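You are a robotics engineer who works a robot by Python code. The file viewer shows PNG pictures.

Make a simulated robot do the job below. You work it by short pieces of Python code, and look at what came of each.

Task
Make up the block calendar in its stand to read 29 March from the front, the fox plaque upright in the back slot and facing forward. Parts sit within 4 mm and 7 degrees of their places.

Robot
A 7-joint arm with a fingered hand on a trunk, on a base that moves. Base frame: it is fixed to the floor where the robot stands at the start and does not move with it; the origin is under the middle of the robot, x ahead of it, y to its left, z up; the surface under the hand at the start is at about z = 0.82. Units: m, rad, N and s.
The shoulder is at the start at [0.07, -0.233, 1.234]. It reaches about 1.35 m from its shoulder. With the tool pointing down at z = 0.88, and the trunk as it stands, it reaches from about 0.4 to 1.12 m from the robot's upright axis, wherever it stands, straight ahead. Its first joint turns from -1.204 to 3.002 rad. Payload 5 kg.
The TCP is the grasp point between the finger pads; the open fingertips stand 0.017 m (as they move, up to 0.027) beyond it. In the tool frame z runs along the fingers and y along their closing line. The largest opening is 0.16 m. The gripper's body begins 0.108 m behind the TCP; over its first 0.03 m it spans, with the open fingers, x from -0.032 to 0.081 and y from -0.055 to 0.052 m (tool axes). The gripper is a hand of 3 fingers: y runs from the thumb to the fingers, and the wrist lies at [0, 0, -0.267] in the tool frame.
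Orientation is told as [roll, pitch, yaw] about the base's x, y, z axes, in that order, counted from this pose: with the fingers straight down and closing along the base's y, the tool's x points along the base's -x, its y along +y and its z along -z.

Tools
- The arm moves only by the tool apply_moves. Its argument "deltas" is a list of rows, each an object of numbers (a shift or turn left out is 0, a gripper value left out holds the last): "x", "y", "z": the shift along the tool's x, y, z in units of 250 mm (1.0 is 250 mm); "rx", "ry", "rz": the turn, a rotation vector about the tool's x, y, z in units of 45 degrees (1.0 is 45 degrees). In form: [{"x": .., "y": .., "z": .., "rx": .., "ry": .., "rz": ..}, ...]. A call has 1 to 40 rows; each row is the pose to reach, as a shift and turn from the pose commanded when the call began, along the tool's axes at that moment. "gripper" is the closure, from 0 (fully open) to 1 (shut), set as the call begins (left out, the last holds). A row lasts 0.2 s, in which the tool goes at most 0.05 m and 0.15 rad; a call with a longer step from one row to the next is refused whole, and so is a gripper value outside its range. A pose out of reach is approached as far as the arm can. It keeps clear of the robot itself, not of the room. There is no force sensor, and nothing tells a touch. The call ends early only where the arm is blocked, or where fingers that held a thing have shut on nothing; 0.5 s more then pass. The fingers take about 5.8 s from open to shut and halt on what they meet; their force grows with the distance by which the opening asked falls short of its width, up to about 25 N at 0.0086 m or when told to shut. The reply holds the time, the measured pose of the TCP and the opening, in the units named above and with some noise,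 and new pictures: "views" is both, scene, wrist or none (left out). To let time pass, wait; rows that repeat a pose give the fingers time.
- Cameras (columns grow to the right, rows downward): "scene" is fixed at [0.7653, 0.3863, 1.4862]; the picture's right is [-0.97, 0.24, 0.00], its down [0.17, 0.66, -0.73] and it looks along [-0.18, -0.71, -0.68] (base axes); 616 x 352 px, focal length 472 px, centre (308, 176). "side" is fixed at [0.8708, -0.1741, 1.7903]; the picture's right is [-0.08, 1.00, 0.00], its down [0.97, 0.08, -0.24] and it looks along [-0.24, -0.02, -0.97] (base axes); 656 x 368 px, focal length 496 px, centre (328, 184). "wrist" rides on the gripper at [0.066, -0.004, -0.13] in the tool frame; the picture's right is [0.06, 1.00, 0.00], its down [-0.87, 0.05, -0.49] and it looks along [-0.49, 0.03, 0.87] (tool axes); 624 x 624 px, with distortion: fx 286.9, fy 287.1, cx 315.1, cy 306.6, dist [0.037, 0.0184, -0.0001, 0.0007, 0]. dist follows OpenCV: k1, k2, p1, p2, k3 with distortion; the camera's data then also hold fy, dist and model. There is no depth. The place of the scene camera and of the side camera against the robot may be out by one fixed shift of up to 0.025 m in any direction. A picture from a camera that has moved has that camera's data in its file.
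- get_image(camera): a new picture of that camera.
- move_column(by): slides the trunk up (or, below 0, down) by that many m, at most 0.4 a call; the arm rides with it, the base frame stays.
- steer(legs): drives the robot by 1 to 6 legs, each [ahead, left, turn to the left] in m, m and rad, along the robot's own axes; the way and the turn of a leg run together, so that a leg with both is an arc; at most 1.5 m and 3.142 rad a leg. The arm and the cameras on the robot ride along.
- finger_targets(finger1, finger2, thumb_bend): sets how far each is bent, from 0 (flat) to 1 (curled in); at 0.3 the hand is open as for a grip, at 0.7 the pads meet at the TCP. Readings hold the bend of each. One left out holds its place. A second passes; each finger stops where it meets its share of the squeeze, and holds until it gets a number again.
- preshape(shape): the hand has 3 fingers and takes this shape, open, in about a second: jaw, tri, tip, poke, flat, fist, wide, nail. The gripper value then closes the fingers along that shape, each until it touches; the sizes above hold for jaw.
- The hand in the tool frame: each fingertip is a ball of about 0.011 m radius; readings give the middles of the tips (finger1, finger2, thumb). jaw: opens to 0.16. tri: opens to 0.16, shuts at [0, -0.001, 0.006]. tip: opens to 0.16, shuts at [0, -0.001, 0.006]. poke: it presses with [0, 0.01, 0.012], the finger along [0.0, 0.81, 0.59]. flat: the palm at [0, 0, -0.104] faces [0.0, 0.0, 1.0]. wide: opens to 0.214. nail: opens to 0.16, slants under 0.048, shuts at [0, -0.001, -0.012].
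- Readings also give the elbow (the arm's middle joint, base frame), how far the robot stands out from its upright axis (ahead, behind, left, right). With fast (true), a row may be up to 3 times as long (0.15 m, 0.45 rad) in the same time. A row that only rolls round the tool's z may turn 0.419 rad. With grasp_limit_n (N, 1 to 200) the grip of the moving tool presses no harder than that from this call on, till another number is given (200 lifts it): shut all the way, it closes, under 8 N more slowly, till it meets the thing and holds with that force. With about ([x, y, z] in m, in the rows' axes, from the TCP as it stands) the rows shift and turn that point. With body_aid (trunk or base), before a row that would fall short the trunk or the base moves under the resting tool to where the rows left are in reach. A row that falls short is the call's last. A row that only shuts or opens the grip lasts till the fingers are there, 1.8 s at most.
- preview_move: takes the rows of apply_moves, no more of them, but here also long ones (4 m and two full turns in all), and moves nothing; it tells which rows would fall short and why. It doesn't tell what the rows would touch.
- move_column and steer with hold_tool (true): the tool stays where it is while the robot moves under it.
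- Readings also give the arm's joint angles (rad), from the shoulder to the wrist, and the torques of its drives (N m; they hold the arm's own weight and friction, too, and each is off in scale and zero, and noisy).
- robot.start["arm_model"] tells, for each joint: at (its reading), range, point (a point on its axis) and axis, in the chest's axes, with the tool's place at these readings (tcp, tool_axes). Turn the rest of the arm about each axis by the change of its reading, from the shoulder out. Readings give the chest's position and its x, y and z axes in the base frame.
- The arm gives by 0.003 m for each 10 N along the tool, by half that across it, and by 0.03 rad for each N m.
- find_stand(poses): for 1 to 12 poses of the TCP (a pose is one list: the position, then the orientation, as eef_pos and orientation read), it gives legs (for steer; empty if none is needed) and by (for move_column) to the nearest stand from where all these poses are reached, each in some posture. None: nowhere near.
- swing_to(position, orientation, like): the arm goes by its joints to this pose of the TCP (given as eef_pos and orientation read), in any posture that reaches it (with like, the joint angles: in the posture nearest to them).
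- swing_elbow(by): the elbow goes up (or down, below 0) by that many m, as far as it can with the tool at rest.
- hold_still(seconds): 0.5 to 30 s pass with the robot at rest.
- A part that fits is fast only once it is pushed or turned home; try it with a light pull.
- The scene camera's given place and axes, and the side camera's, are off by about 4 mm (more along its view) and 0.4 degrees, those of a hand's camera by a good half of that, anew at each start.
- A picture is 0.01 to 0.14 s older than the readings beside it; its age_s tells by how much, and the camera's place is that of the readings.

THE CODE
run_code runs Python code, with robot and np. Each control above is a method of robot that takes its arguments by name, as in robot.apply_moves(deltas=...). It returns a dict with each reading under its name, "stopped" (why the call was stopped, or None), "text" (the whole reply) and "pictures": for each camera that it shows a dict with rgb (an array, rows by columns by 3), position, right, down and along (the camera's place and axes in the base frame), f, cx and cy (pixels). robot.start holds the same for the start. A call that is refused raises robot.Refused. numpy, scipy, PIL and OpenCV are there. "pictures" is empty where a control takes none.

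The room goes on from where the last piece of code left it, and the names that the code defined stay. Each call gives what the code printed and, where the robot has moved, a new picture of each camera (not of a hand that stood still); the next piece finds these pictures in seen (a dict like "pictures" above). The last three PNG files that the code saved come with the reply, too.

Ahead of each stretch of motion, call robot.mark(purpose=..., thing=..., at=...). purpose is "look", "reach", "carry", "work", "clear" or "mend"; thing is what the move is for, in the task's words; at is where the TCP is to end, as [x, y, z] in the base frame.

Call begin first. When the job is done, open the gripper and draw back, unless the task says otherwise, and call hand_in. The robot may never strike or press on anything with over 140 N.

Request:
begin()

```text
The code runs in /workdir/runs/start0.
time_s: 0.0
eef_pos: [0.6494, -0.1582, 1.0757]
orientation: [0.001, 0.003, 0.001]
grip_width: 0.1598
shape: jaw
bend: [0.3, 0.3, 0.3]
fingertips: [[0.0146, 0.0901, 0.0074], [-0.0146, 0.0893, 0.0069], [0.0008, -0.0921, 0.0053]]
joint angles: [2.096, 0.665, -1.806, 2.072, -1.461, 0.401, 1.381]
joint torques: [48.84, -6.7, 15.55, -4.52, 0.59, -0.51, -0.35]
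elbow: [0.4742, -0.5504, 1.4591]
trunk travel left (down, up): [-0.624, 0.316]
robot x, y, heading: [0.0017, 0.0031, 0.001]
stands out: [0.706, 0.28, 0.28, 0.643]
chest position: [0.0051, -0.0043, 1.2342]
chest axes: [[1.0, 0.0, -0.0042], [0.0, 1.0, 0.0037], [0.0042, -0.0037, 1.0]]
at 0 s; pictures: scene, wrist, side
```

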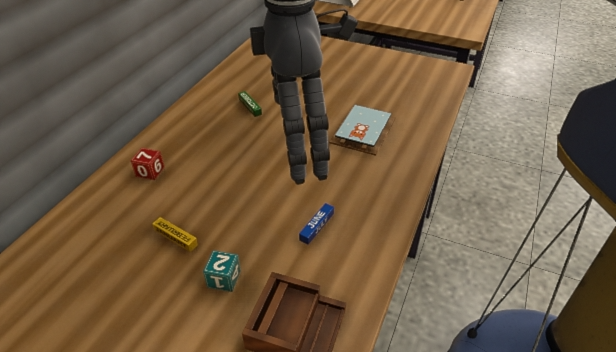

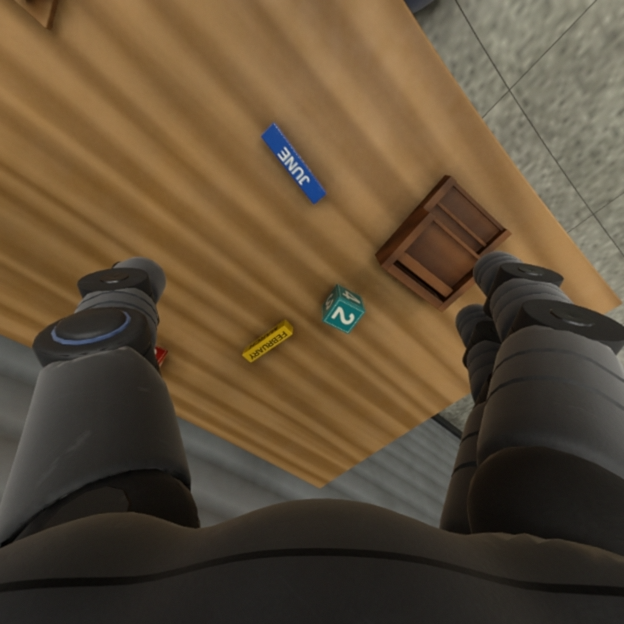

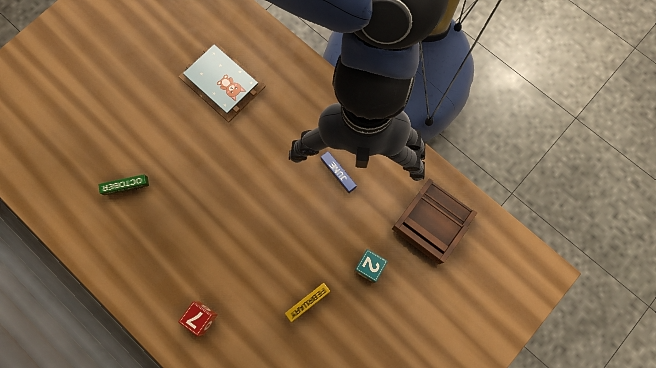

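```python
from PIL import Image
import cv2, json
S=robot.start
print(S.keys())
for k,v in S.items():
    if k not in('pictures','text'): print(k,v)
for n,p in S['pictures'].items():
    print(n,{k:(v if k!='rgb' else v.shape) for k,v in p.items()})
def crop(p,box,s,name):
    im=Image.fromarray(p['rgb'] if isinstance(p,dict) else p).crop(box)
    im=im.resize((int(im.width*s),int(im.height*s)),Image.LANCZOS); im.save(name); return im
P0=S['pictures']
crop(P0['side'],(0,0,656,368),2.5,'a.png')
crop(P0['scene'],(0,0,616,352),2.5,'b.png')
crop(P0['wrist'],(200,100,560,400),4,'c.png')
```

```text
dict_keys(['stopped', 'text', 'time_s', 'eef_pos', 'orientation', 'grip_width', 'shape', 'bend', 'fingertips', 'joint angles', 'joint torques', 'elbow', 'trunk travel left (down, up)', 'robot x, y, heading', 'stands out', 'chest position', 'chest axes', 'pictures', 'arm_model'])
stopped None
time_s 0.0
eef_pos [0.6494, -0.1582, 1.0757]
orientation [0.001, 0.003, 0.001]
grip_width 0.1598
shape jaw
bend [0.3, 0.3, 0.3]
fingertips [[0.0146, 0.0901, 0.0074], [-0.0146, 0.0893, 0.0069], [0.0008, -0.0921, 0.0053]]
joint angles [2.096, 0.665, -1.806, 2.072, -1.461, 0.401, 1.381]
joint torques [48.84, -6.7, 15.55, -4.52, 0.59, -0.51, -0.35]
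elbow [0.4742, -0.5504, 1.4591]
trunk travel left (down, up) [-0.624, 0.316]
robot x, y, heading [0.0017, 0.0031, 0.001]
stands out [0.706, 0.28, 0.28, 0.643]
chest position [0.0051, -0.0043, 1.2342]
chest axes [[1.0, 0.0, -0.0042], [0.0, 1.0, 0.0037], [0.0042, -0.0037, 1.0]]
arm_model {'at': [2.09684, 0.66427, -1.80554, 2.0724, -1.46136, 0.40195, 1.38125], 'range': [[-1.15192, 2.96706], [-0.40143, 2.56563], [-2.56563, 2.56563], [0.03491, 2.51327], [-1.46608, 1.46608], [-2.00713, 2.00713], [-3.00197, 3.00197]], 'point': [[0.0648, -0.1407, 0.0013], [0.0648, -0.2286, 0.0017], [0.1792, -0.3323, 0.0691], [0.4702, -0.5452, 0.2303], [0.6018, -0.1412, 0.2008], [0.6386, -0.1487, 0.1144], [0.639, -0.1491, 0.0594]], 'axis': [[0.0, -1.0, 0.0037], [0.5058, -0.0032, -0.8627], [0.6792, -0.615, 0.4005], [-0.3682, 0.1865, 0.9108], [0.9008, -0.171, 0.3991], [0.1886, 0.982, -0.0049], [0.0075, -0.0065, -1.0]], 'slides': [False, False, False, False, False, False, False], 'tcp': [0.6406, -0.1505, -0.1523], 'tool_axes': [[-1.0, 0.0001, -0.0075], [0.0002, 1.0, -0.0065], [0.0075, -0.0065, -1.0]]}
scene {'position': array([0.7653, 0.3863, 1.4862]), 'right': array([-0.9697,  0.2443,  0.    ]), 'down': array([ 0.1662,  0.6596, -0.733 ]), 'along': array([-0.1791, -0.7108, -0.6802]), 'f': 472.1, 'cx': 308.0, 'cy': 176.0, 'age_s': 0.096, 'rgb': (352, 616, 3)}
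wrist {'position': array([ 0.5843, -0.1623,  1.2047]), 'right': array([-0.0612,  0.9982,  0.0014]), 'down': array([0.87  , 0.0527, 0.4904]), 'along': array([ 0.4894,  0.0313, -0.8715]), 'f': 286.9, 'cx': 315.1, 'cy': 306.6, 'fy': 287.1, 'dist': array([ 0.037 ,  0.0184, -0.0001,  0.0007,  0.    ]), 'model': 'radial', 'age_s': 0.073, 'rgb': (624, 624, 3)}
side {'position': array([ 0.8708, -0.1741,  1.7903]), 'right': array([-0.0796,  0.9968,  0.    ]), 'down': array([ 0.9684,  0.0773, -0.2372]), 'along': array([-0.2364, -0.0189, -0.9715]), 'f': 495.9, 'cx': 328.0, 'cy': 184.0, 'age_s': 0.082, 'rgb': (368, 656, 3)}
at 0 s; pictures: a.png, b.png, c.png
```

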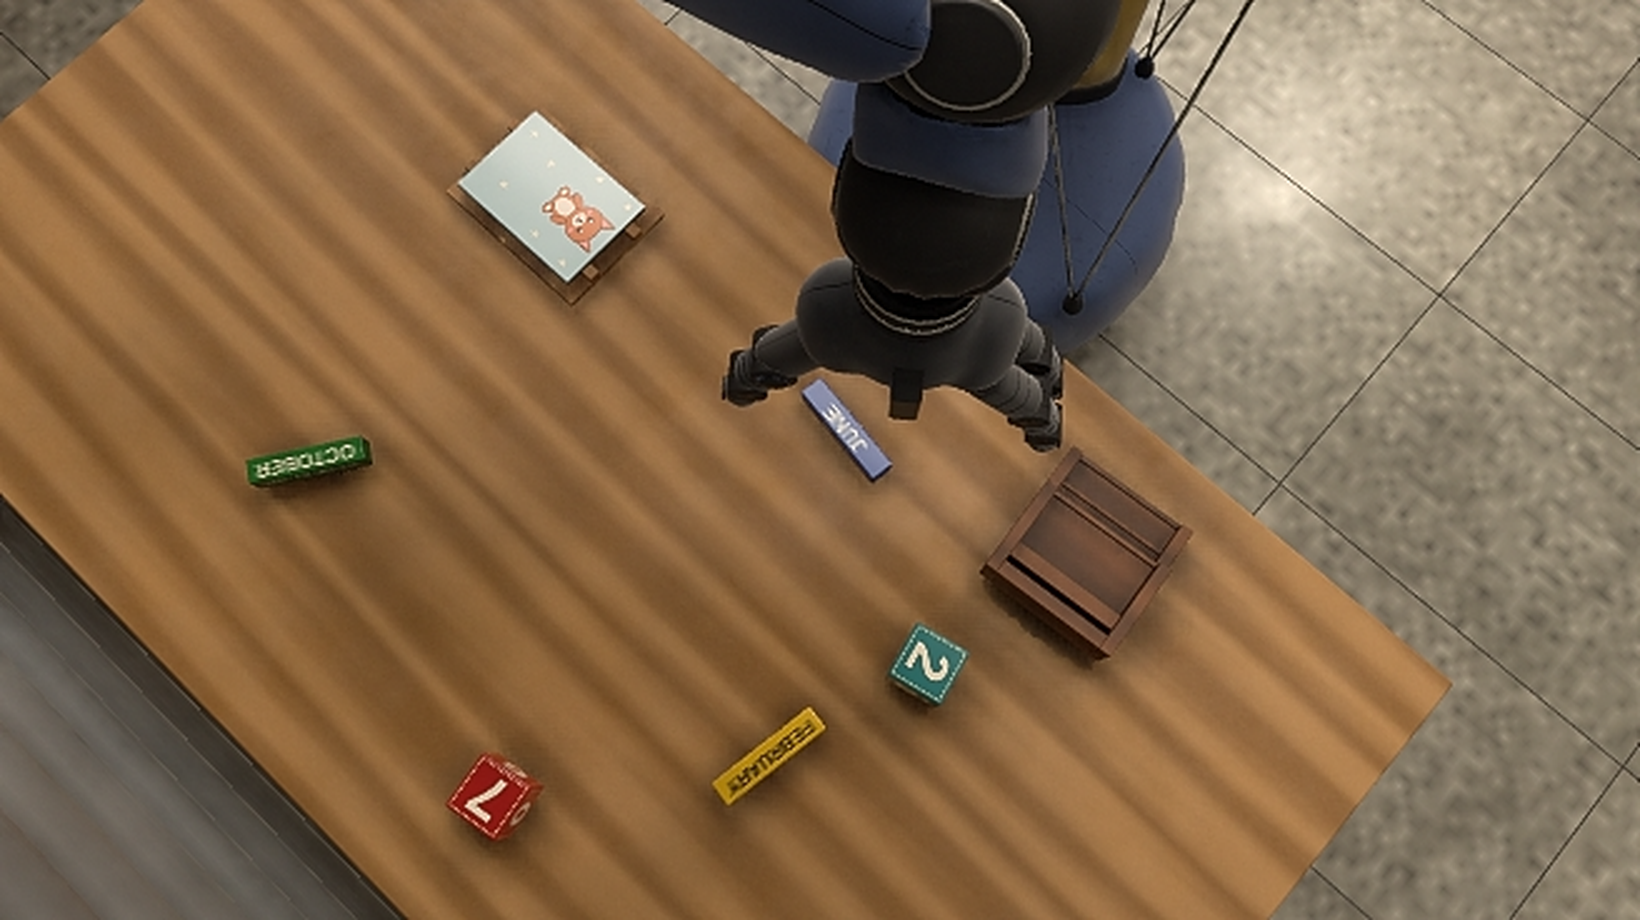

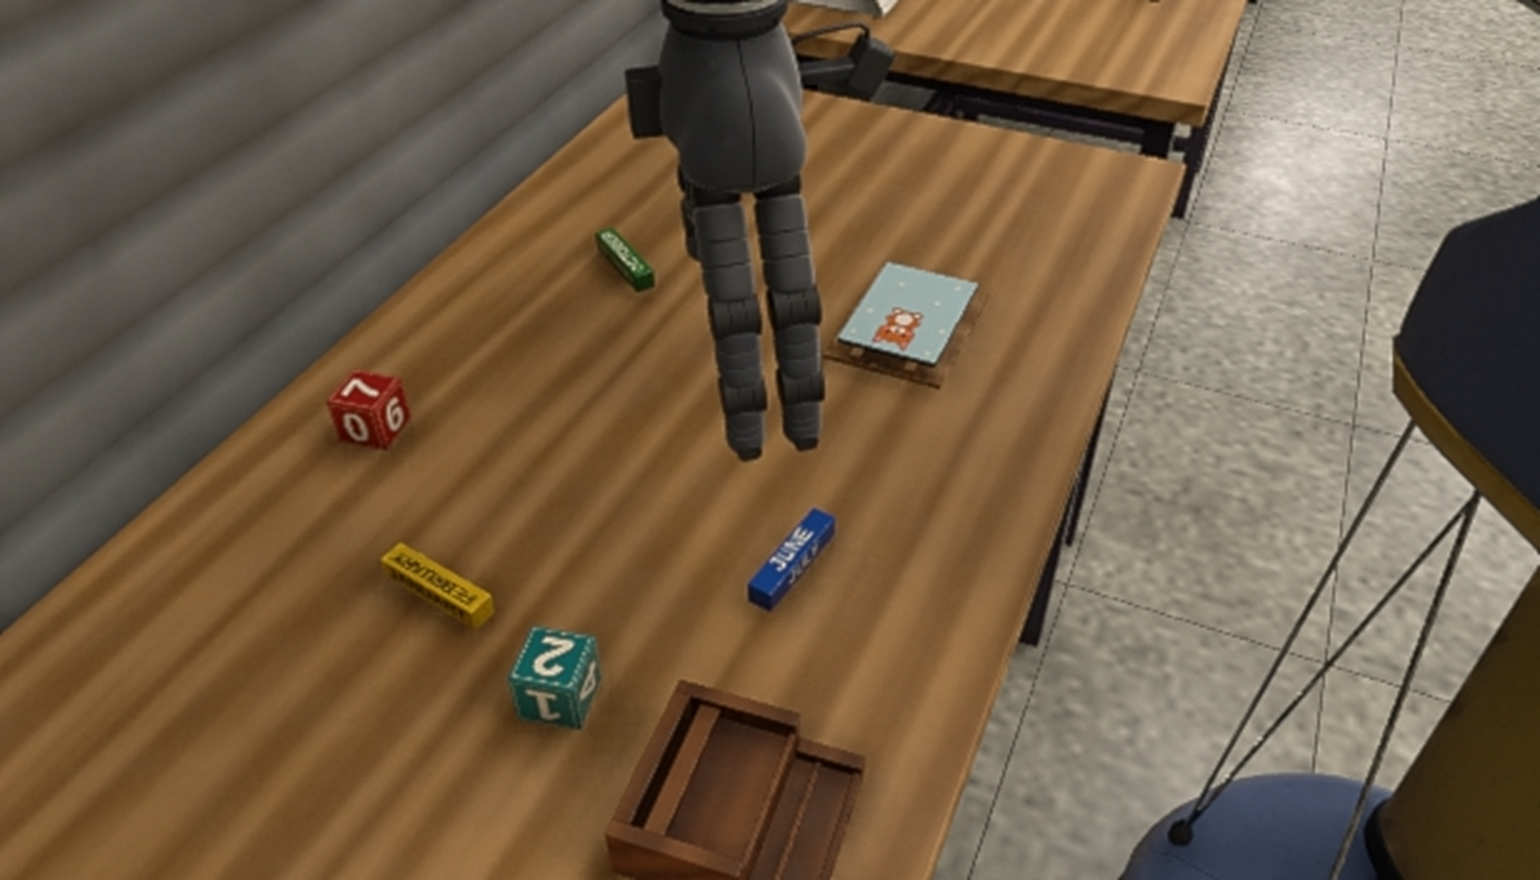

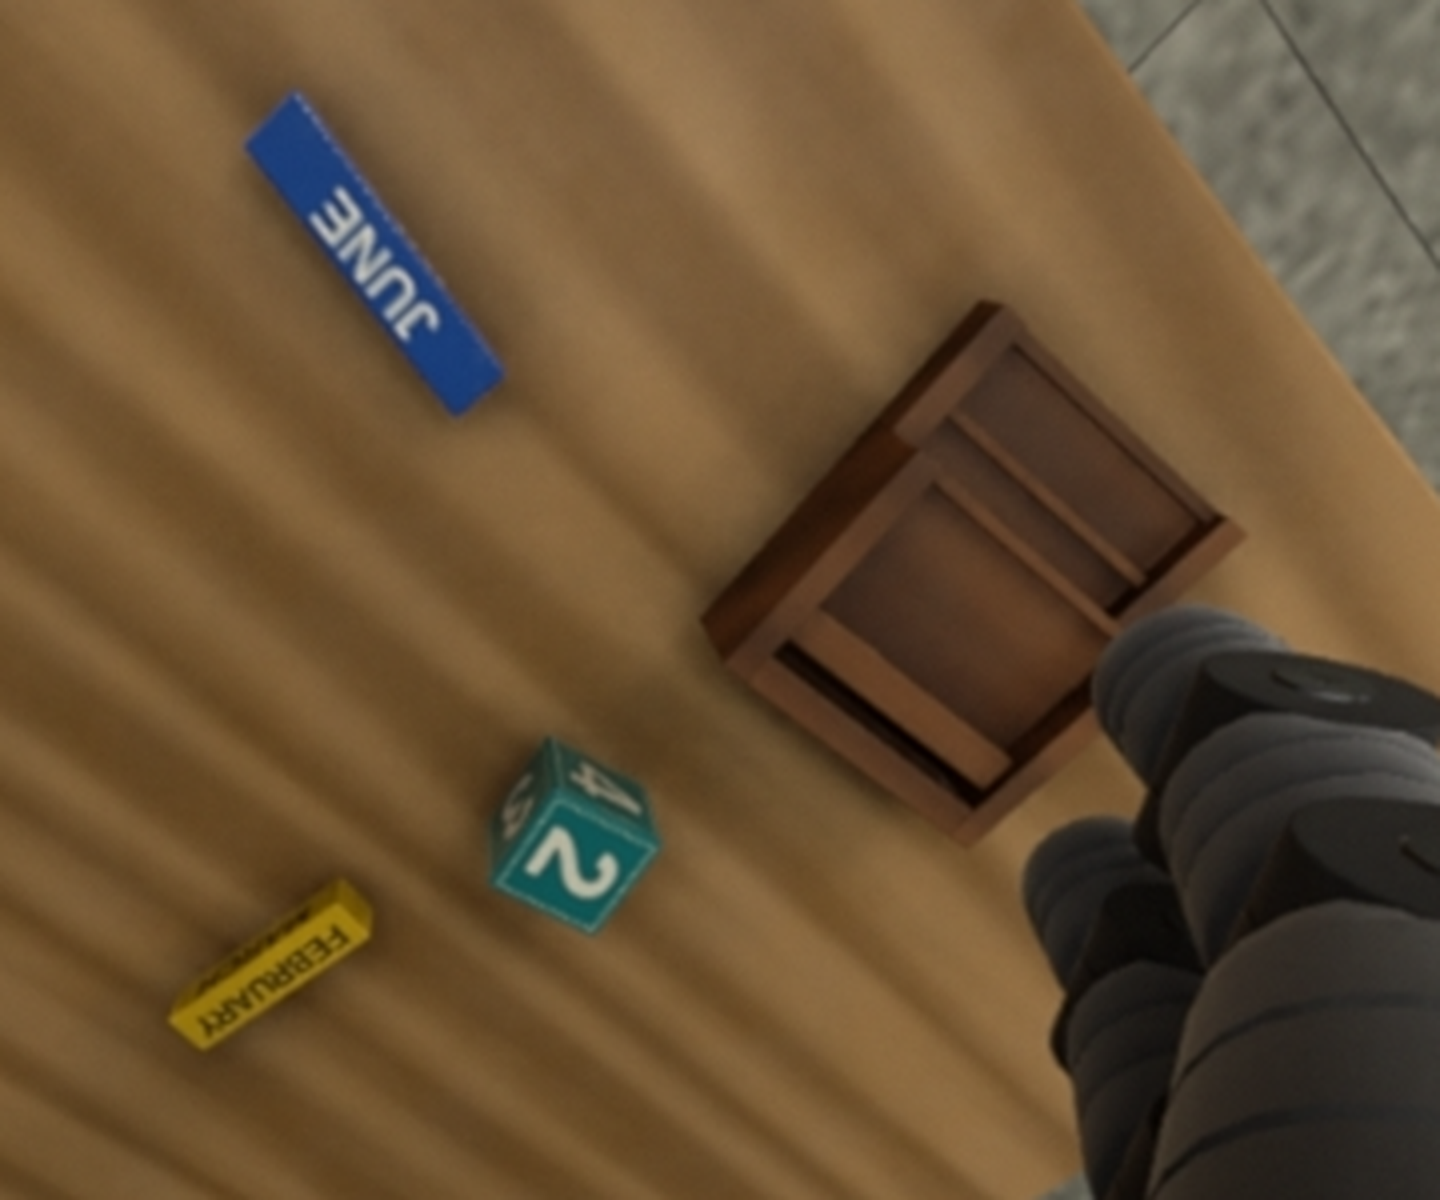

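```python
def avg(cam,n=8):
    ps=[robot.get_image(camera=cam)['pictures'][cam] for _ in range(n)]
    p=dict(ps[-1]); p['rgb']=np.clip(np.mean([q['rgb'].astype(float) for q in ps],0).round(),0,255).astype(np.uint8)
    for k in('position','right','down','along'): p[k]=np.mean([q[k] for q in ps],0)
    return p
A0={c:avg(c) for c in('side','scene','wrist')}
def crop(p,box,s,name,gamma=1.0,grid=0):
    a=p['rgb'] if isinstance(p,dict) else p
    if gamma!=1: a=(255*(a/255.)**gamma).astype(np.uint8)
    im=Image.fromarray(a).crop(box)
    im=im.resize((int(im.width*s),int(im.height*s)),Image.BICUBIC)
    if grid:
        from PIL import ImageDraw
        d=ImageDraw.Draw(im)
        for x in range((box[0]//grid+1)*grid,box[2],grid):
            X=(x-box[0]+.5)*s; d.line([(X,0),(X,8)],fill=(255,255,0)); d.text((X+2,8),str(x),fill=(255,255,0))
        for y in range((box[1]//grid+1)*grid,box[3],grid):
            Y=(y-box[1]+.5)*s; d.line([(0,Y),(8,Y)],fill=(255,255,0)); d.text((10,Y-5),str(y),fill=(255,255,0))
    if name: im.save(name)
    return im
crop(A0['side'],(380,170,490,275),10,'a.png',0.7,10)
crop(A0['scene'],(230,260,360,352),10,'b.png',0.7,10)
crop(A0['wrist'],(365,165,525,320),7,'c.png',0.7,10)
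```

```text
at 0 s; pictures: a.png, b.png, c.png
```

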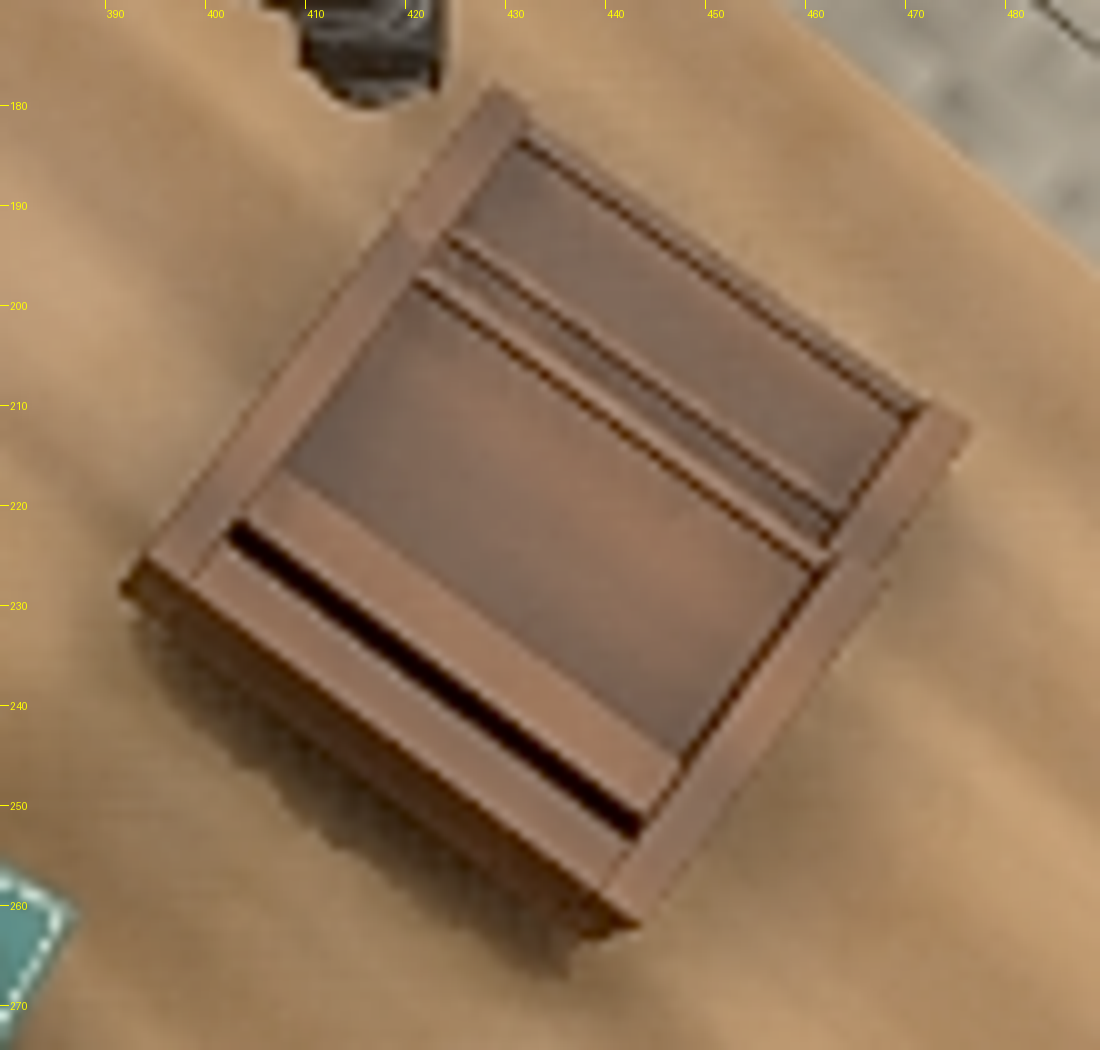

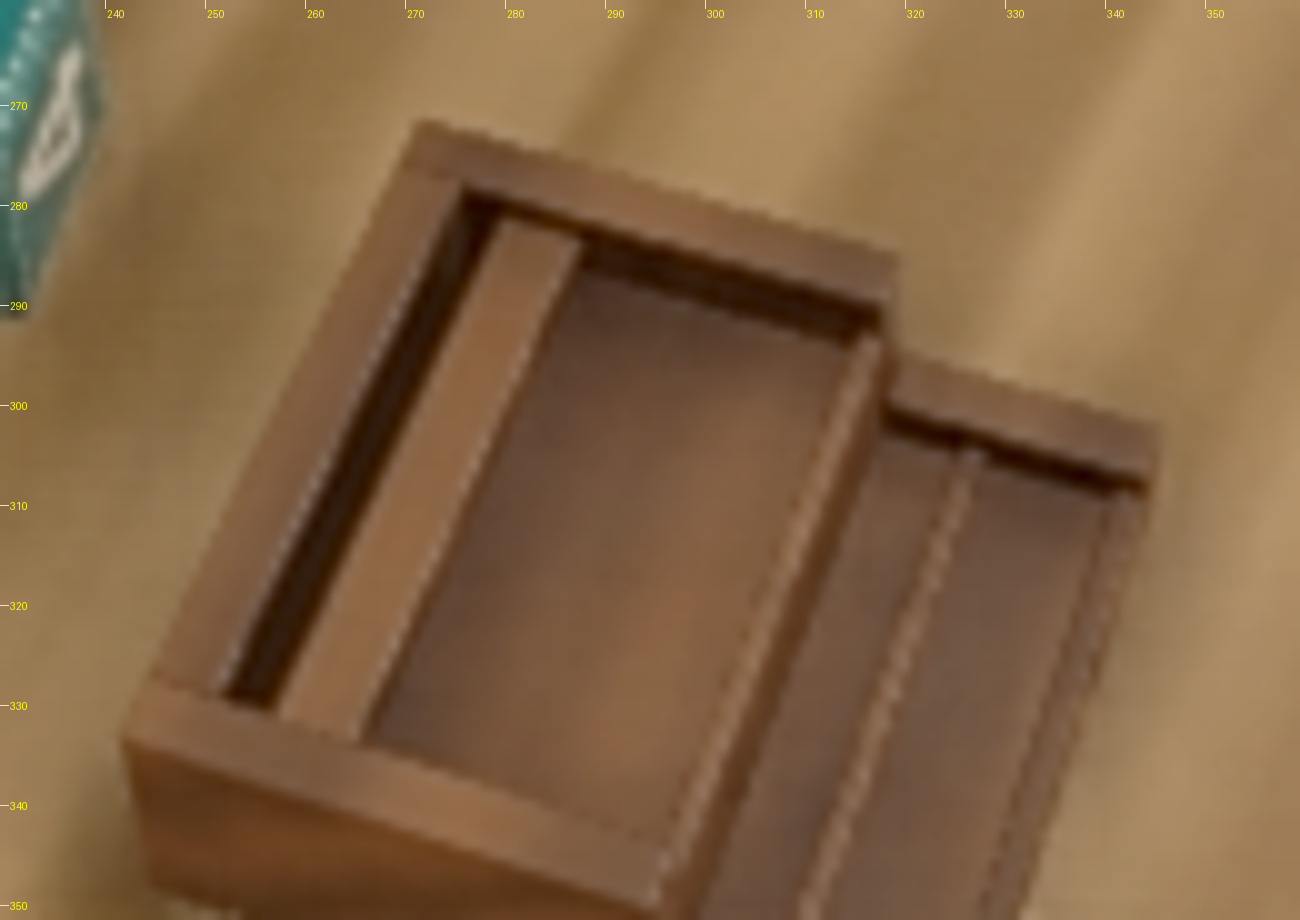

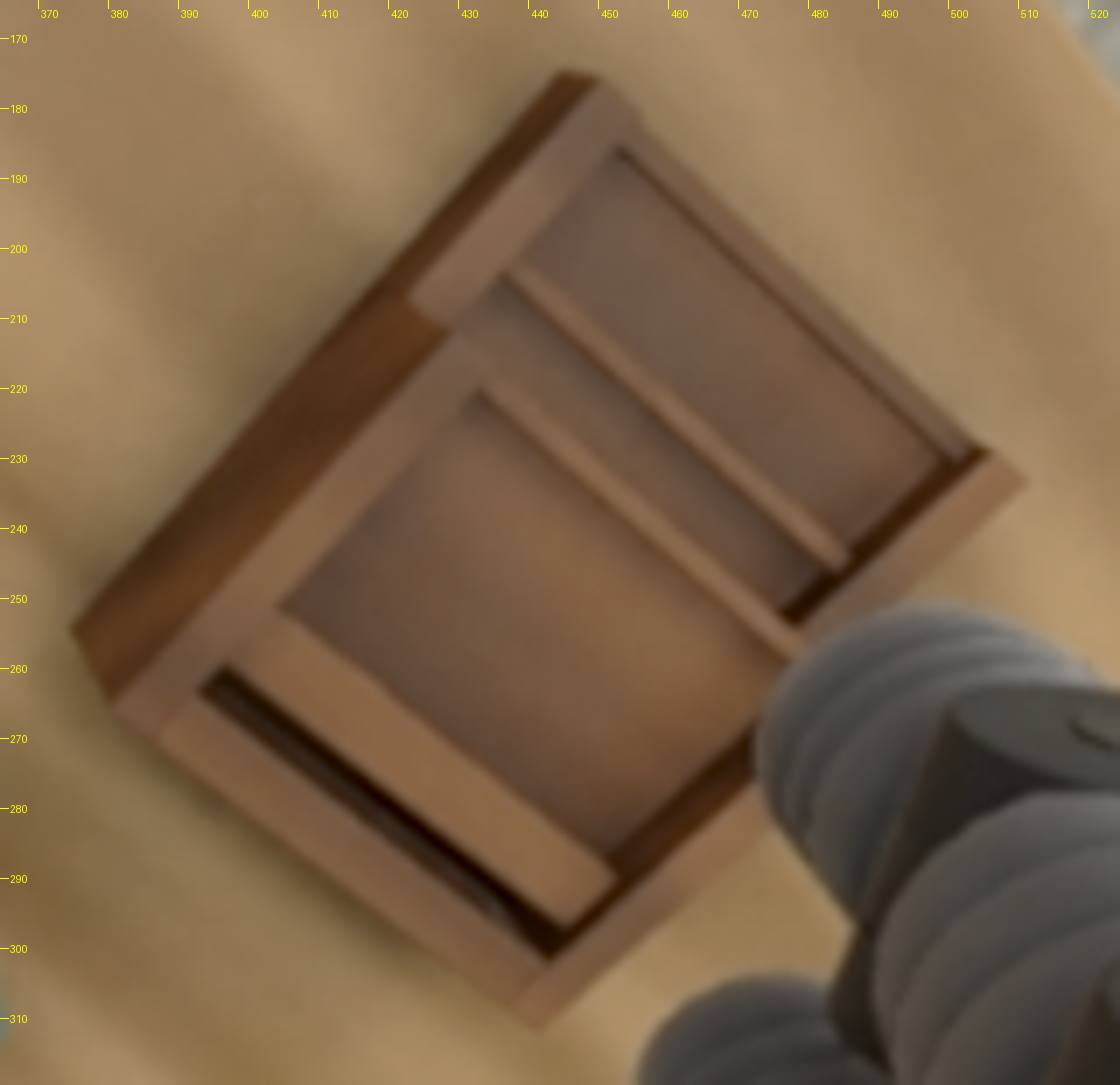

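```python
def montage(ims,name,cols=3):
    w=max(i.width for i in ims);h=max(i.height for i in ims)
    rows=(len(ims)+cols-1)//cols
    M=Image.new('RGB',(w*cols,h*rows))
    for k,i in enumerate(ims): M.paste(i,((k%cols)*w,(k//cols)*h))
    M.save(name)
def cc(p,c,r,s,g=0.8): return crop(p,(c[0]-r,c[1]-r,c[0]+r,c[1]+r),s,None,g,10)
montage([cc(A0['side'],(371,266),28,10),cc(A0['scene'],(222,271),28,10),cc(A0['wrist'],(343,309),28,10),
         cc(A0['side'],(197,319),28,10),cc(A0['scene'],(147,164),28,10),cc(A0['wrist'],(160,357),28,10)],'a.png')
montage([cc(A0['side'],(307,302),30,9),cc(A0['scene'],(175,233),30,9),cc(A0['wrist'],(267,341),30,9),
cc(A0['side'],(338,172),30,9),cc(A0['scene'],(316,223),30,9),cc(A0['wrist'],(293,164),45,6)],'b.png')
montage([cc(A0['side'],(222,83),50,8),cc(A0['scene'],(362,130),40,10)],'c.png',2)
```

```text
at 0 s; pictures: a.png, b.png, c.png
```

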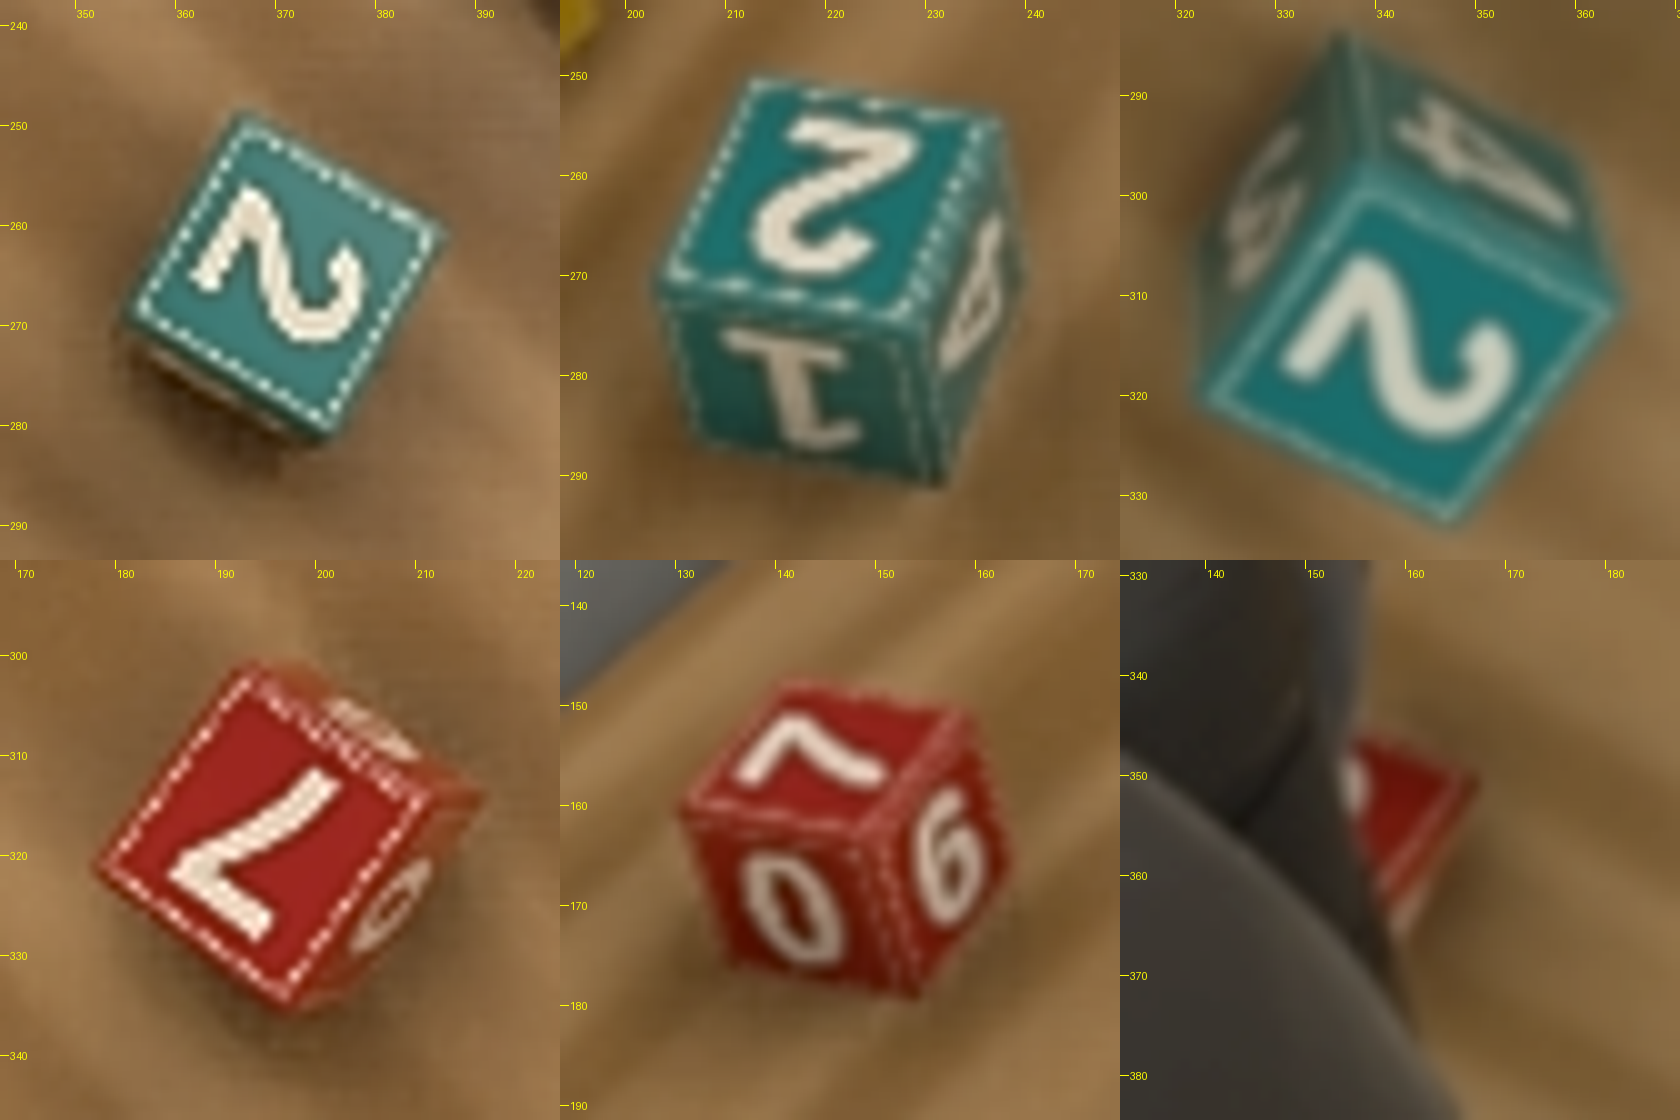

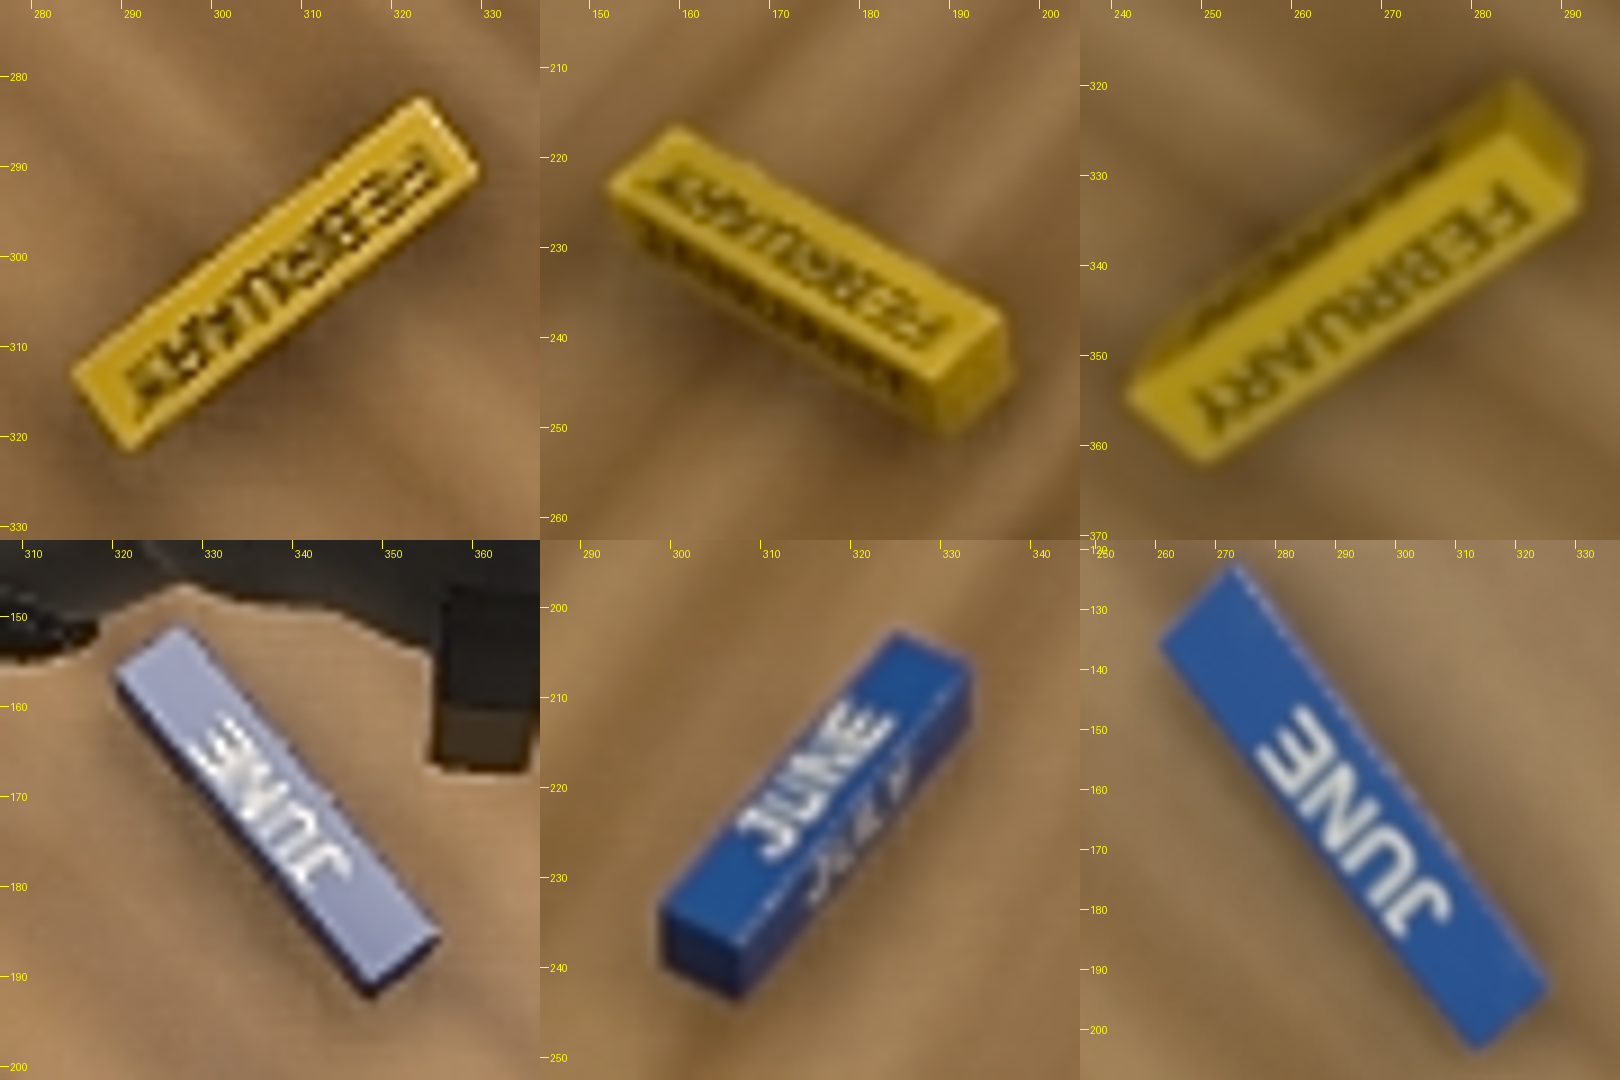

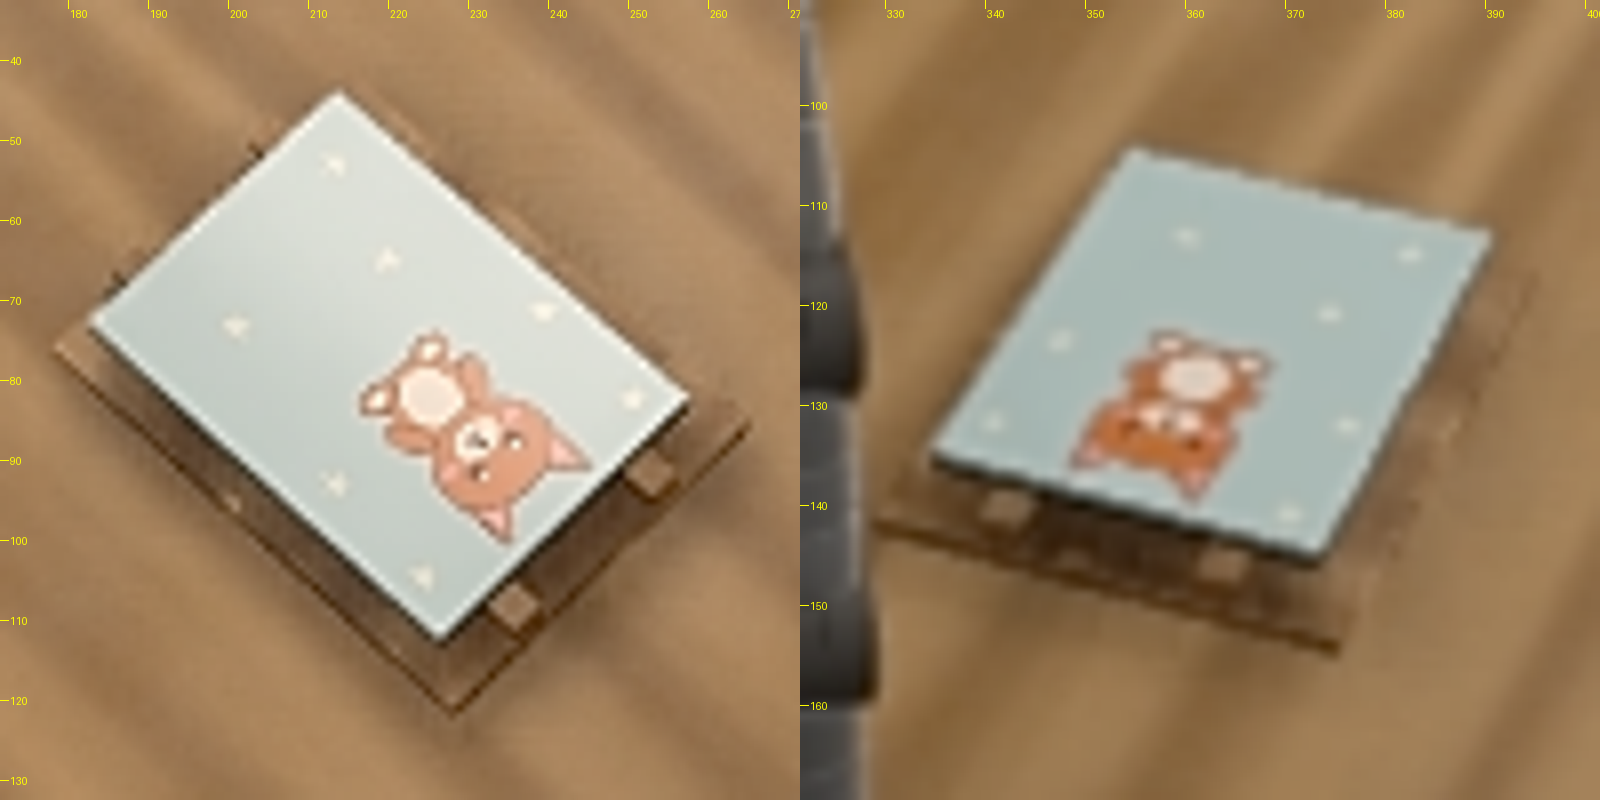

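```python
from scipy.optimize import least_squares
from scipy.spatial.transform import Rotation as Rot
np.set_printoptions(precision=4,suppress=True,linewidth=160)
def camR(p):
    R=np.array([p['right'],p['down'],p['along']]).T
    u,_,vt=np.linalg.svd(R); return u@vt
def mkcam(p,d=None):
    R=camR(p); t=np.array(p['position'],float)
    if d is not None:
        t=t+R@d[:3]; R=R@Rot.from_rotvec(d[3:6]).as_matrix()
    return dict(R=R,t=t,fx=p['f'],fy=p.get('fy',p['f']),cx=p['cx'],cy=p['cy'],dist=p.get('dist'),rgb=p['rgb'])
def proj(c,X):
    X=np.atleast_2d(X); q=(X-c['t'])@c['R']; x=q[:,0]/q[:,2]; y=q[:,1]/q[:,2]
    if c['dist'] is not None:
        k1,k2,p1,p2,k3=c['dist']; r2=x*x+y*y; f=1+k1*r2+k2*r2*r2+k3*r2**3
        x,y=x*f+2*p1*x*y+p2*(r2+2*x*x), y*f+p1*(r2+2*y*y)+2*p2*x*y
    return np.c_[c['fx']*x+c['cx'],c['fy']*y+c['cy']]
def ray(c,uv):
    K=np.array([[c['fx'],0,c['cx']],[0,c['fy'],c['cy']],[0,0,1]])
    n=cv2.undistortPoints(np.array([[uv]],float),K,np.zeros(5) if c['dist'] is None else np.array(c['dist']))[0,0]
    d=c['R']@np.r_[n,1]; return d/np.linalg.norm(d)
def onz(c,uv,z):
    d=ray(c,uv); return c['t']+d*(z-c['t'][2])/d[2]
def Rz(a): return Rot.from_euler('z',a).as_matrix()
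def px(box,s,pt,off=(0,0)): return (box[0]+(pt[0]-off[0])/s, box[1]+(pt[1]-off[1])/s)
# stand frame: X = toward back, Y = left as seen from the front, origin at back outer edge middle on table
par=dict(zt=.82,sx=.78,sy=0.,sa=-.55,W=.055,wt=.008,Lh=.08,L=.125,H=.035,h=.014,
 tx=.81,ty=-.09,ta=-.47,c=.044,rx=.92,ry=-.41,ra=-.55,bx=.88,by=-.21,ba=.72,bl=.09,bw=.018,
 ux=.62,uy=-.17,ua=-.8,px=.45,py=-.43,pa=.8,pl=.12,pw=.085,pz=.02,bwall=.008,d0=.016,d1=.028,dz=.03,l0=.077,lz=.028,m0=.098,m1=.101,mz=.009,f0=.122)
def SP(p,x,y,z): return np.r_[p['sx'],p['sy'],p['zt']]+Rz(p['sa'])@np.array([-x,y,z])
def BX(p,k,x,y,z): return np.r_[p[k+'x'],p[k+'y'],p['zt']]+Rz(p[k+'a'])@np.array([x,y,z])
obs=[]
def O(cam,uv,f,w=1): obs.append((cam,np.array(uv),f,w))
sb=((380,170),10);cb=((230,260),10);wb=((365,165),7)
for cam,b,lst in[('side',sb,[((143,552),lambda p:SP(p,0,-p['W'],p['H'])),((642,924),lambda p:SP(p,0,p['W'],p['H'])),((497,83),lambda p:SP(p,p['L'],-p['W'],p['h'])),((974,426),lambda p:SP(p,p['L'],p['W'],p['h'])),((117,591),lambda p:SP(p,0,-p['W'],0)),((930,398),lambda p:SP(p,p['L'],p['W']-p['wt'],p['h'])),((224,540),lambda p:SP(p,p['bwall'],-p['W']+p['wt'],p['H'])),((636,843),lambda p:SP(p,p['bwall'],p['W']-p['wt'],p['H'])),((680,760),lambda p:SP(p,p['d1'],p['W']-p['wt'],p['dz'])),((280,467),lambda p:SP(p,p['d1'],-p['W']+p['wt'],p['dz'])),((240,516),lambda p:SP(p,p['d0'],-p['W']+p['wt'],p['dz']))]),
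 ('scene',cb,[((420,118),lambda p:SP(p,0,-p['W'],p['H'])),((120,738),lambda p:SP(p,0,p['W'],p['H'])),((900,255),lambda p:SP(p,p['Lh'],-p['W'],p['H'])),((884,306),lambda p:SP(p,p['Lh'],-p['W']+p['wt'],p['H'])),((1163,427),lambda p:SP(p,p['L'],-p['W'],p['h'])),((1150,478),lambda p:SP(p,p['L'],-p['W']+p['wt'],p['h'])),((150,890),lambda p:SP(p,0,p['W'],0)),((462,183),lambda p:SP(p,p['bwall'],-p['W']+p['wt'],p['H'])),((222,697),lambda p:SP(p,p['bwall'],p['W']-p['wt'],p['H'])),((505,217),lambda p:SP(p,p['d0'],-p['W']+p['wt'],p['dz'])),((583,240),lambda p:SP(p,p['d1'],-p['W']+p['wt'],p['dz'])),((860,333),lambda p:SP(p,p['l0'],-p['W']+p['wt'],p['lz'])),((962,450),lambda p:SP(p,p['m0'],-p['W']+p['wt'],p['mz'])),((986,456),lambda p:SP(p,p['m1'],-p['W']+p['wt'],p['mz'])),((1120,493),lambda p:SP(p,p['f0'],-p['W']+p['wt'],p['mz'])),((1145,499),lambda p:SP(p,p['L'],-p['W']+p['wt'],p['mz']))]),
 ('wrist',wb,[((110,703),lambda p:SP(p,0,-p['W'],p['H'])),((538,1033),lambda p:SP(p,0,p['W'],p['H'])),((68,628),lambda p:SP(p,0,-p['W'],0)),((563,68),lambda p:SP(p,p['L'],-p['W'],0)),((603,77),lambda p:SP(p,p['L'],-p['W'],p['h'])),((1030,481),lambda p:SP(p,p['L'],p['W'],p['h'])),((992,448),lambda p:SP(p,p['L'],p['W']-p['wt'],p['h'])),((406,297),lambda p:SP(p,p['Lh'],-p['W'],p['h'])),((450,331),lambda p:SP(p,p['Lh'],-p['W'],p['H'])),((196,690),lambda p:SP(p,p['bwall'],-p['W']+p['wt'],p['H'])),((551,963),lambda p:SP(p,p['bwall'],p['W']-p['wt'],p['H'])),((565,928),lambda p:SP(p,p['d0'],p['W']-p['wt'],p['dz'])),((620,880),lambda p:SP(p,p['d1'],p['W']-p['wt'],p['dz'])),((838,572),lambda p:SP(p,p['m0'],p['W']-p['wt'],p['mz'])),((855,556),lambda p:SP(p,p['m1'],p['W']-p['wt'],p['mz'])),((958,460),lambda p:SP(p,p['f0'],p['W']-p['wt'],p['mz'])),((974,444),lambda p:SP(p,p['L'],p['W']-p['wt'],p['mz']))])]:
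    for pt,f in lst: O(cam,px(b[0],b[1],pt),f)
def cub(k,i,j,t): return lambda p:BX(p,k,i*p['c']/2,j*p['c']/2,t*p['c'])
for cam,l in dict(side=[(367.3,248.8),(387.5,261.2),(376.5,281.8),(355.8,269.0)],scene=[(238.0,254.7),(229.3,276),(203.5,271),(213.2,250.5)],wrist=[(339.5,299),(365.5,312.2),(348,334),(322.7,321.2)]).items():
    for uv,(i,j) in zip(l,[(-1,-1),(-1,1),(1,1),(1,-1)]): O(cam,uv,cub('t',i,j,1))
O('scene',(232.5,292),cub('t',-1,1,0));O('scene',(207.5,287),cub('t',1,1,0));O('wrist',(337,284.2),cub('t',-1,-1,0));O('wrist',(361,296.8),cub('t',-1,1,0))
for pt,ij in [((247,662),(-1,-1,1)),((432,797),(-1,1,1)),((288,1012),(1,1,1)),((92,868),(1,-1,1)),((487,795),(-1,1,0))]: O('side',px((169,291),10,pt,(0,560)),cub('r',*ij))
for pt,ij in [((968,705),(-1,-1,1)),((865,838),(-1,1,1)),((677,808),(1,1,1)),((787,677),(1,-1,1)),((918,1000),(-1,1,0)),((733,965),(1,1,0)),((1012,865),(-1,-1,0))]: O('scene',px((119,136),10,pt,(560,560)),cub('r',*ij))
def bar(k,i,j,t): return lambda p:BX(p,k,i*p['bw']/2,j*p['bl']/2,t*p['bw'])
for pt,ij in [((422,93),(-1,1,1)),((482,172),(1,1,1)),((130,453),(1,-1,1)),((70,373),(-1,-1,1))]: O('side',px((277,272),9,pt),bar('b',*ij))
for pt,ij in [((1003,315),(-1,1,1)),((932,378),(1,1,1)),((606,184),(1,-1,1)),((678,123),(-1,-1,1)),((945,438),(1,1,0)),((1017,375),(-1,1,0))]: O('scene',px((145,203),9,pt,(540,0)),bar('b',*ij))
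for pt,ij in [((1506,132),(-1,1,1)),((1582,205),(1,1,1)),((1204,465),(1,-1,1)),((1124,395),(-1,-1,1)),((1517,73),(-1,1,0))]: O('wrist',px((237,311),9,pt,(1080,0)),bar('b',*ij))
for pt,ij in [((440,935),(-1,1,1)),((372,985),(1,1,1)),((115,672),(1,-1,1)),((180,625),(-1,-1,1))]: O('side',px((308,142),9,pt,(0,540)),bar('u',*ij))
for pt,ij in [((738,945),(-1,1,1)),((660,905),(1,1,1)),((897,628),(1,-1,1)),((973,663),(-1,-1,1)),((738,1005),(-1,1,0)),((661,965),(1,1,0))]: O('scene',px((286,193),9,pt,(540,540)),bar('u',*ij))
for pt,ij in [((1551,988),(-1,1,1)),((1477,1052),(1,1,1)),((1157,642),(1,-1,1)),((1234,561),(-1,-1,1))]: O('wrist',px((248,119),6,pt,(1080,540)),bar('u',*ij))
def plq(i,j): return lambda p:BX(p,'p',i*p['pl']/2,j*p['pw']/2,p['pz'])
for pt,ij in [((690,397),(1,1)),((438,638),(1,-1)),((87,320),(-1,-1)),((339,89),(-1,1))]: O('side',px((172,33),8,pt),plq(*ij))
for pt,ij in [((1323,553),(1,1)),((928,448),(1,-1)),((1130,147),(-1,-1)),((1495,233),(-1,1))]: O('scene',px((322,90),10,pt,(800,0)),plq(*ij))
keys=list(par); x0=np.r_[[par[k] for k in keys],np.zeros(18)]
cn=['side','scene','wrist']
def unpack(x):
    p=dict(zip(keys,x)); d=x[len(keys):].reshape(3,6)
    return p,{n:mkcam(A0[n],d[i]) for i,n in enumerate(cn)},d
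def res(x):
    p,C,d=unpack(x)
    r=[(proj(C[c],f(p))[0]-uv)*w/.4 for c,uv,f,w in obs]
    r+= [d[0,:3]/.012,d[0,3:]/.006,d[1,:3]/.012,d[1,3:]/.006,d[2,:3]/.002,d[2,3:]/.004,(x[:len(keys)]-x0[:len(keys)])/.2]
    return np.concatenate(r)
s=least_squares(res,x0,loss='soft_l1',x_scale=.01)
G,C0,D0=unpack(s.x)
sd=np.sqrt(np.diag(np.linalg.inv(s.jac.T@s.jac)))
for k,e in zip(keys,sd): print(k,round(G[k],4),'+-',round(e,4))
print(D0); print('rms px',np.sqrt(np.mean(s.fun[:2*len(obs)]**2))*.4)
for n in cn: print(n,C0[n]['t']-A0[n]['position'])
print('table edge',onz(C0['side'],(255,0),G['zt']),onz(C0['side'],(580,273),G['zt']),onz(C0['side'],(508,367),G['zt']),onz(C0['side'],(0,197),G['zt']),onz(C0['side'],(163,367),G['zt']))
crop(A0['side'],(275,60,440,195),8,'a.png',0.55,10)
crop(A0['scene'],(240,0,370,195),6,'b.png',0.55,10)
crop(A0['wrist'],(0,200,624,624),2.5,'c.png',0.55,50)
```

```text
zt 0.8155 +- 0.0061
sx 0.7449 +- 0.003
sy -0.0237 +- 0.0029
sa -0.578 +- 0.0038
W 0.0571 +- 0.0008
wt 0.0102 +- 0.0003
Lh 0.0815 +- 0.0012
L 0.1249 +- 0.0017
H 0.0444 +- 0.0009
h 0.0181 +- 0.0008
tx 0.7915 +- 0.0034
ty -0.11 +- 0.0025
ta -0.4637 +- 0.0076
c 0.0436 +- 0.0006
rx 0.912 +- 0.0049
ry -0.4227 +- 0.0048
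ra -0.5055 +- 0.0104
bx 0.867 +- 0.0043
by -0.2232 +- 0.0028
ba 0.7361 +- 0.006
bl 0.0917 +- 0.0013
bw 0.0192 +- 0.0004
ux 0.6086 +- 0.0023
uy -0.1847 +- 0.0024
ua -0.8183 +- 0.0052
px 0.4259 +- 0.0036
py -0.4467 +- 0.0049
pa 0.9038 +- 0.0056
pl 0.1319 +- 0.002
pw 0.0923 +- 0.0014
pz 0.0193 +- 0.0017
bwall 0.0115 +- 0.0004
d0 0.018 +- 0.0005
d1 0.0311 +- 0.0006
dz 0.0392 +- 0.0009
l0 0.0776 +- 0.0013
lz 0.0358 +- 0.0014
m0 0.0953 +- 0.0014
m1 0.0991 +- 0.0014
mz 0.0128 +- 0.0008
f0 0.121 +- 0.0017
[[-0.0096  0.003   0.0003  0.0053 -0.0013  0.0008]
 [-0.0016  0.0005  0.0012  0.0075 -0.0029  0.0025]
 [ 0.0002 -0.0001 -0.0001 -0.     -0.0041 -0.0024]]
rms px 0.24094286787277436
side [ 0.0036 -0.0094 -0.001 ]
scene [ 0.0014 -0.0009 -0.0012]
wrist [-0.0001  0.0002  0.0001]
table edge [ 0.223  -0.4     0.8155] [0.7707 0.2962 0.8155] [0.9541 0.1559 0.8155] [ 0.7109 -0.8602  0.8155] [ 1.0048 -0.4814  0.8155]
at 0 s; pictures: a.png, b.png, c.png
```

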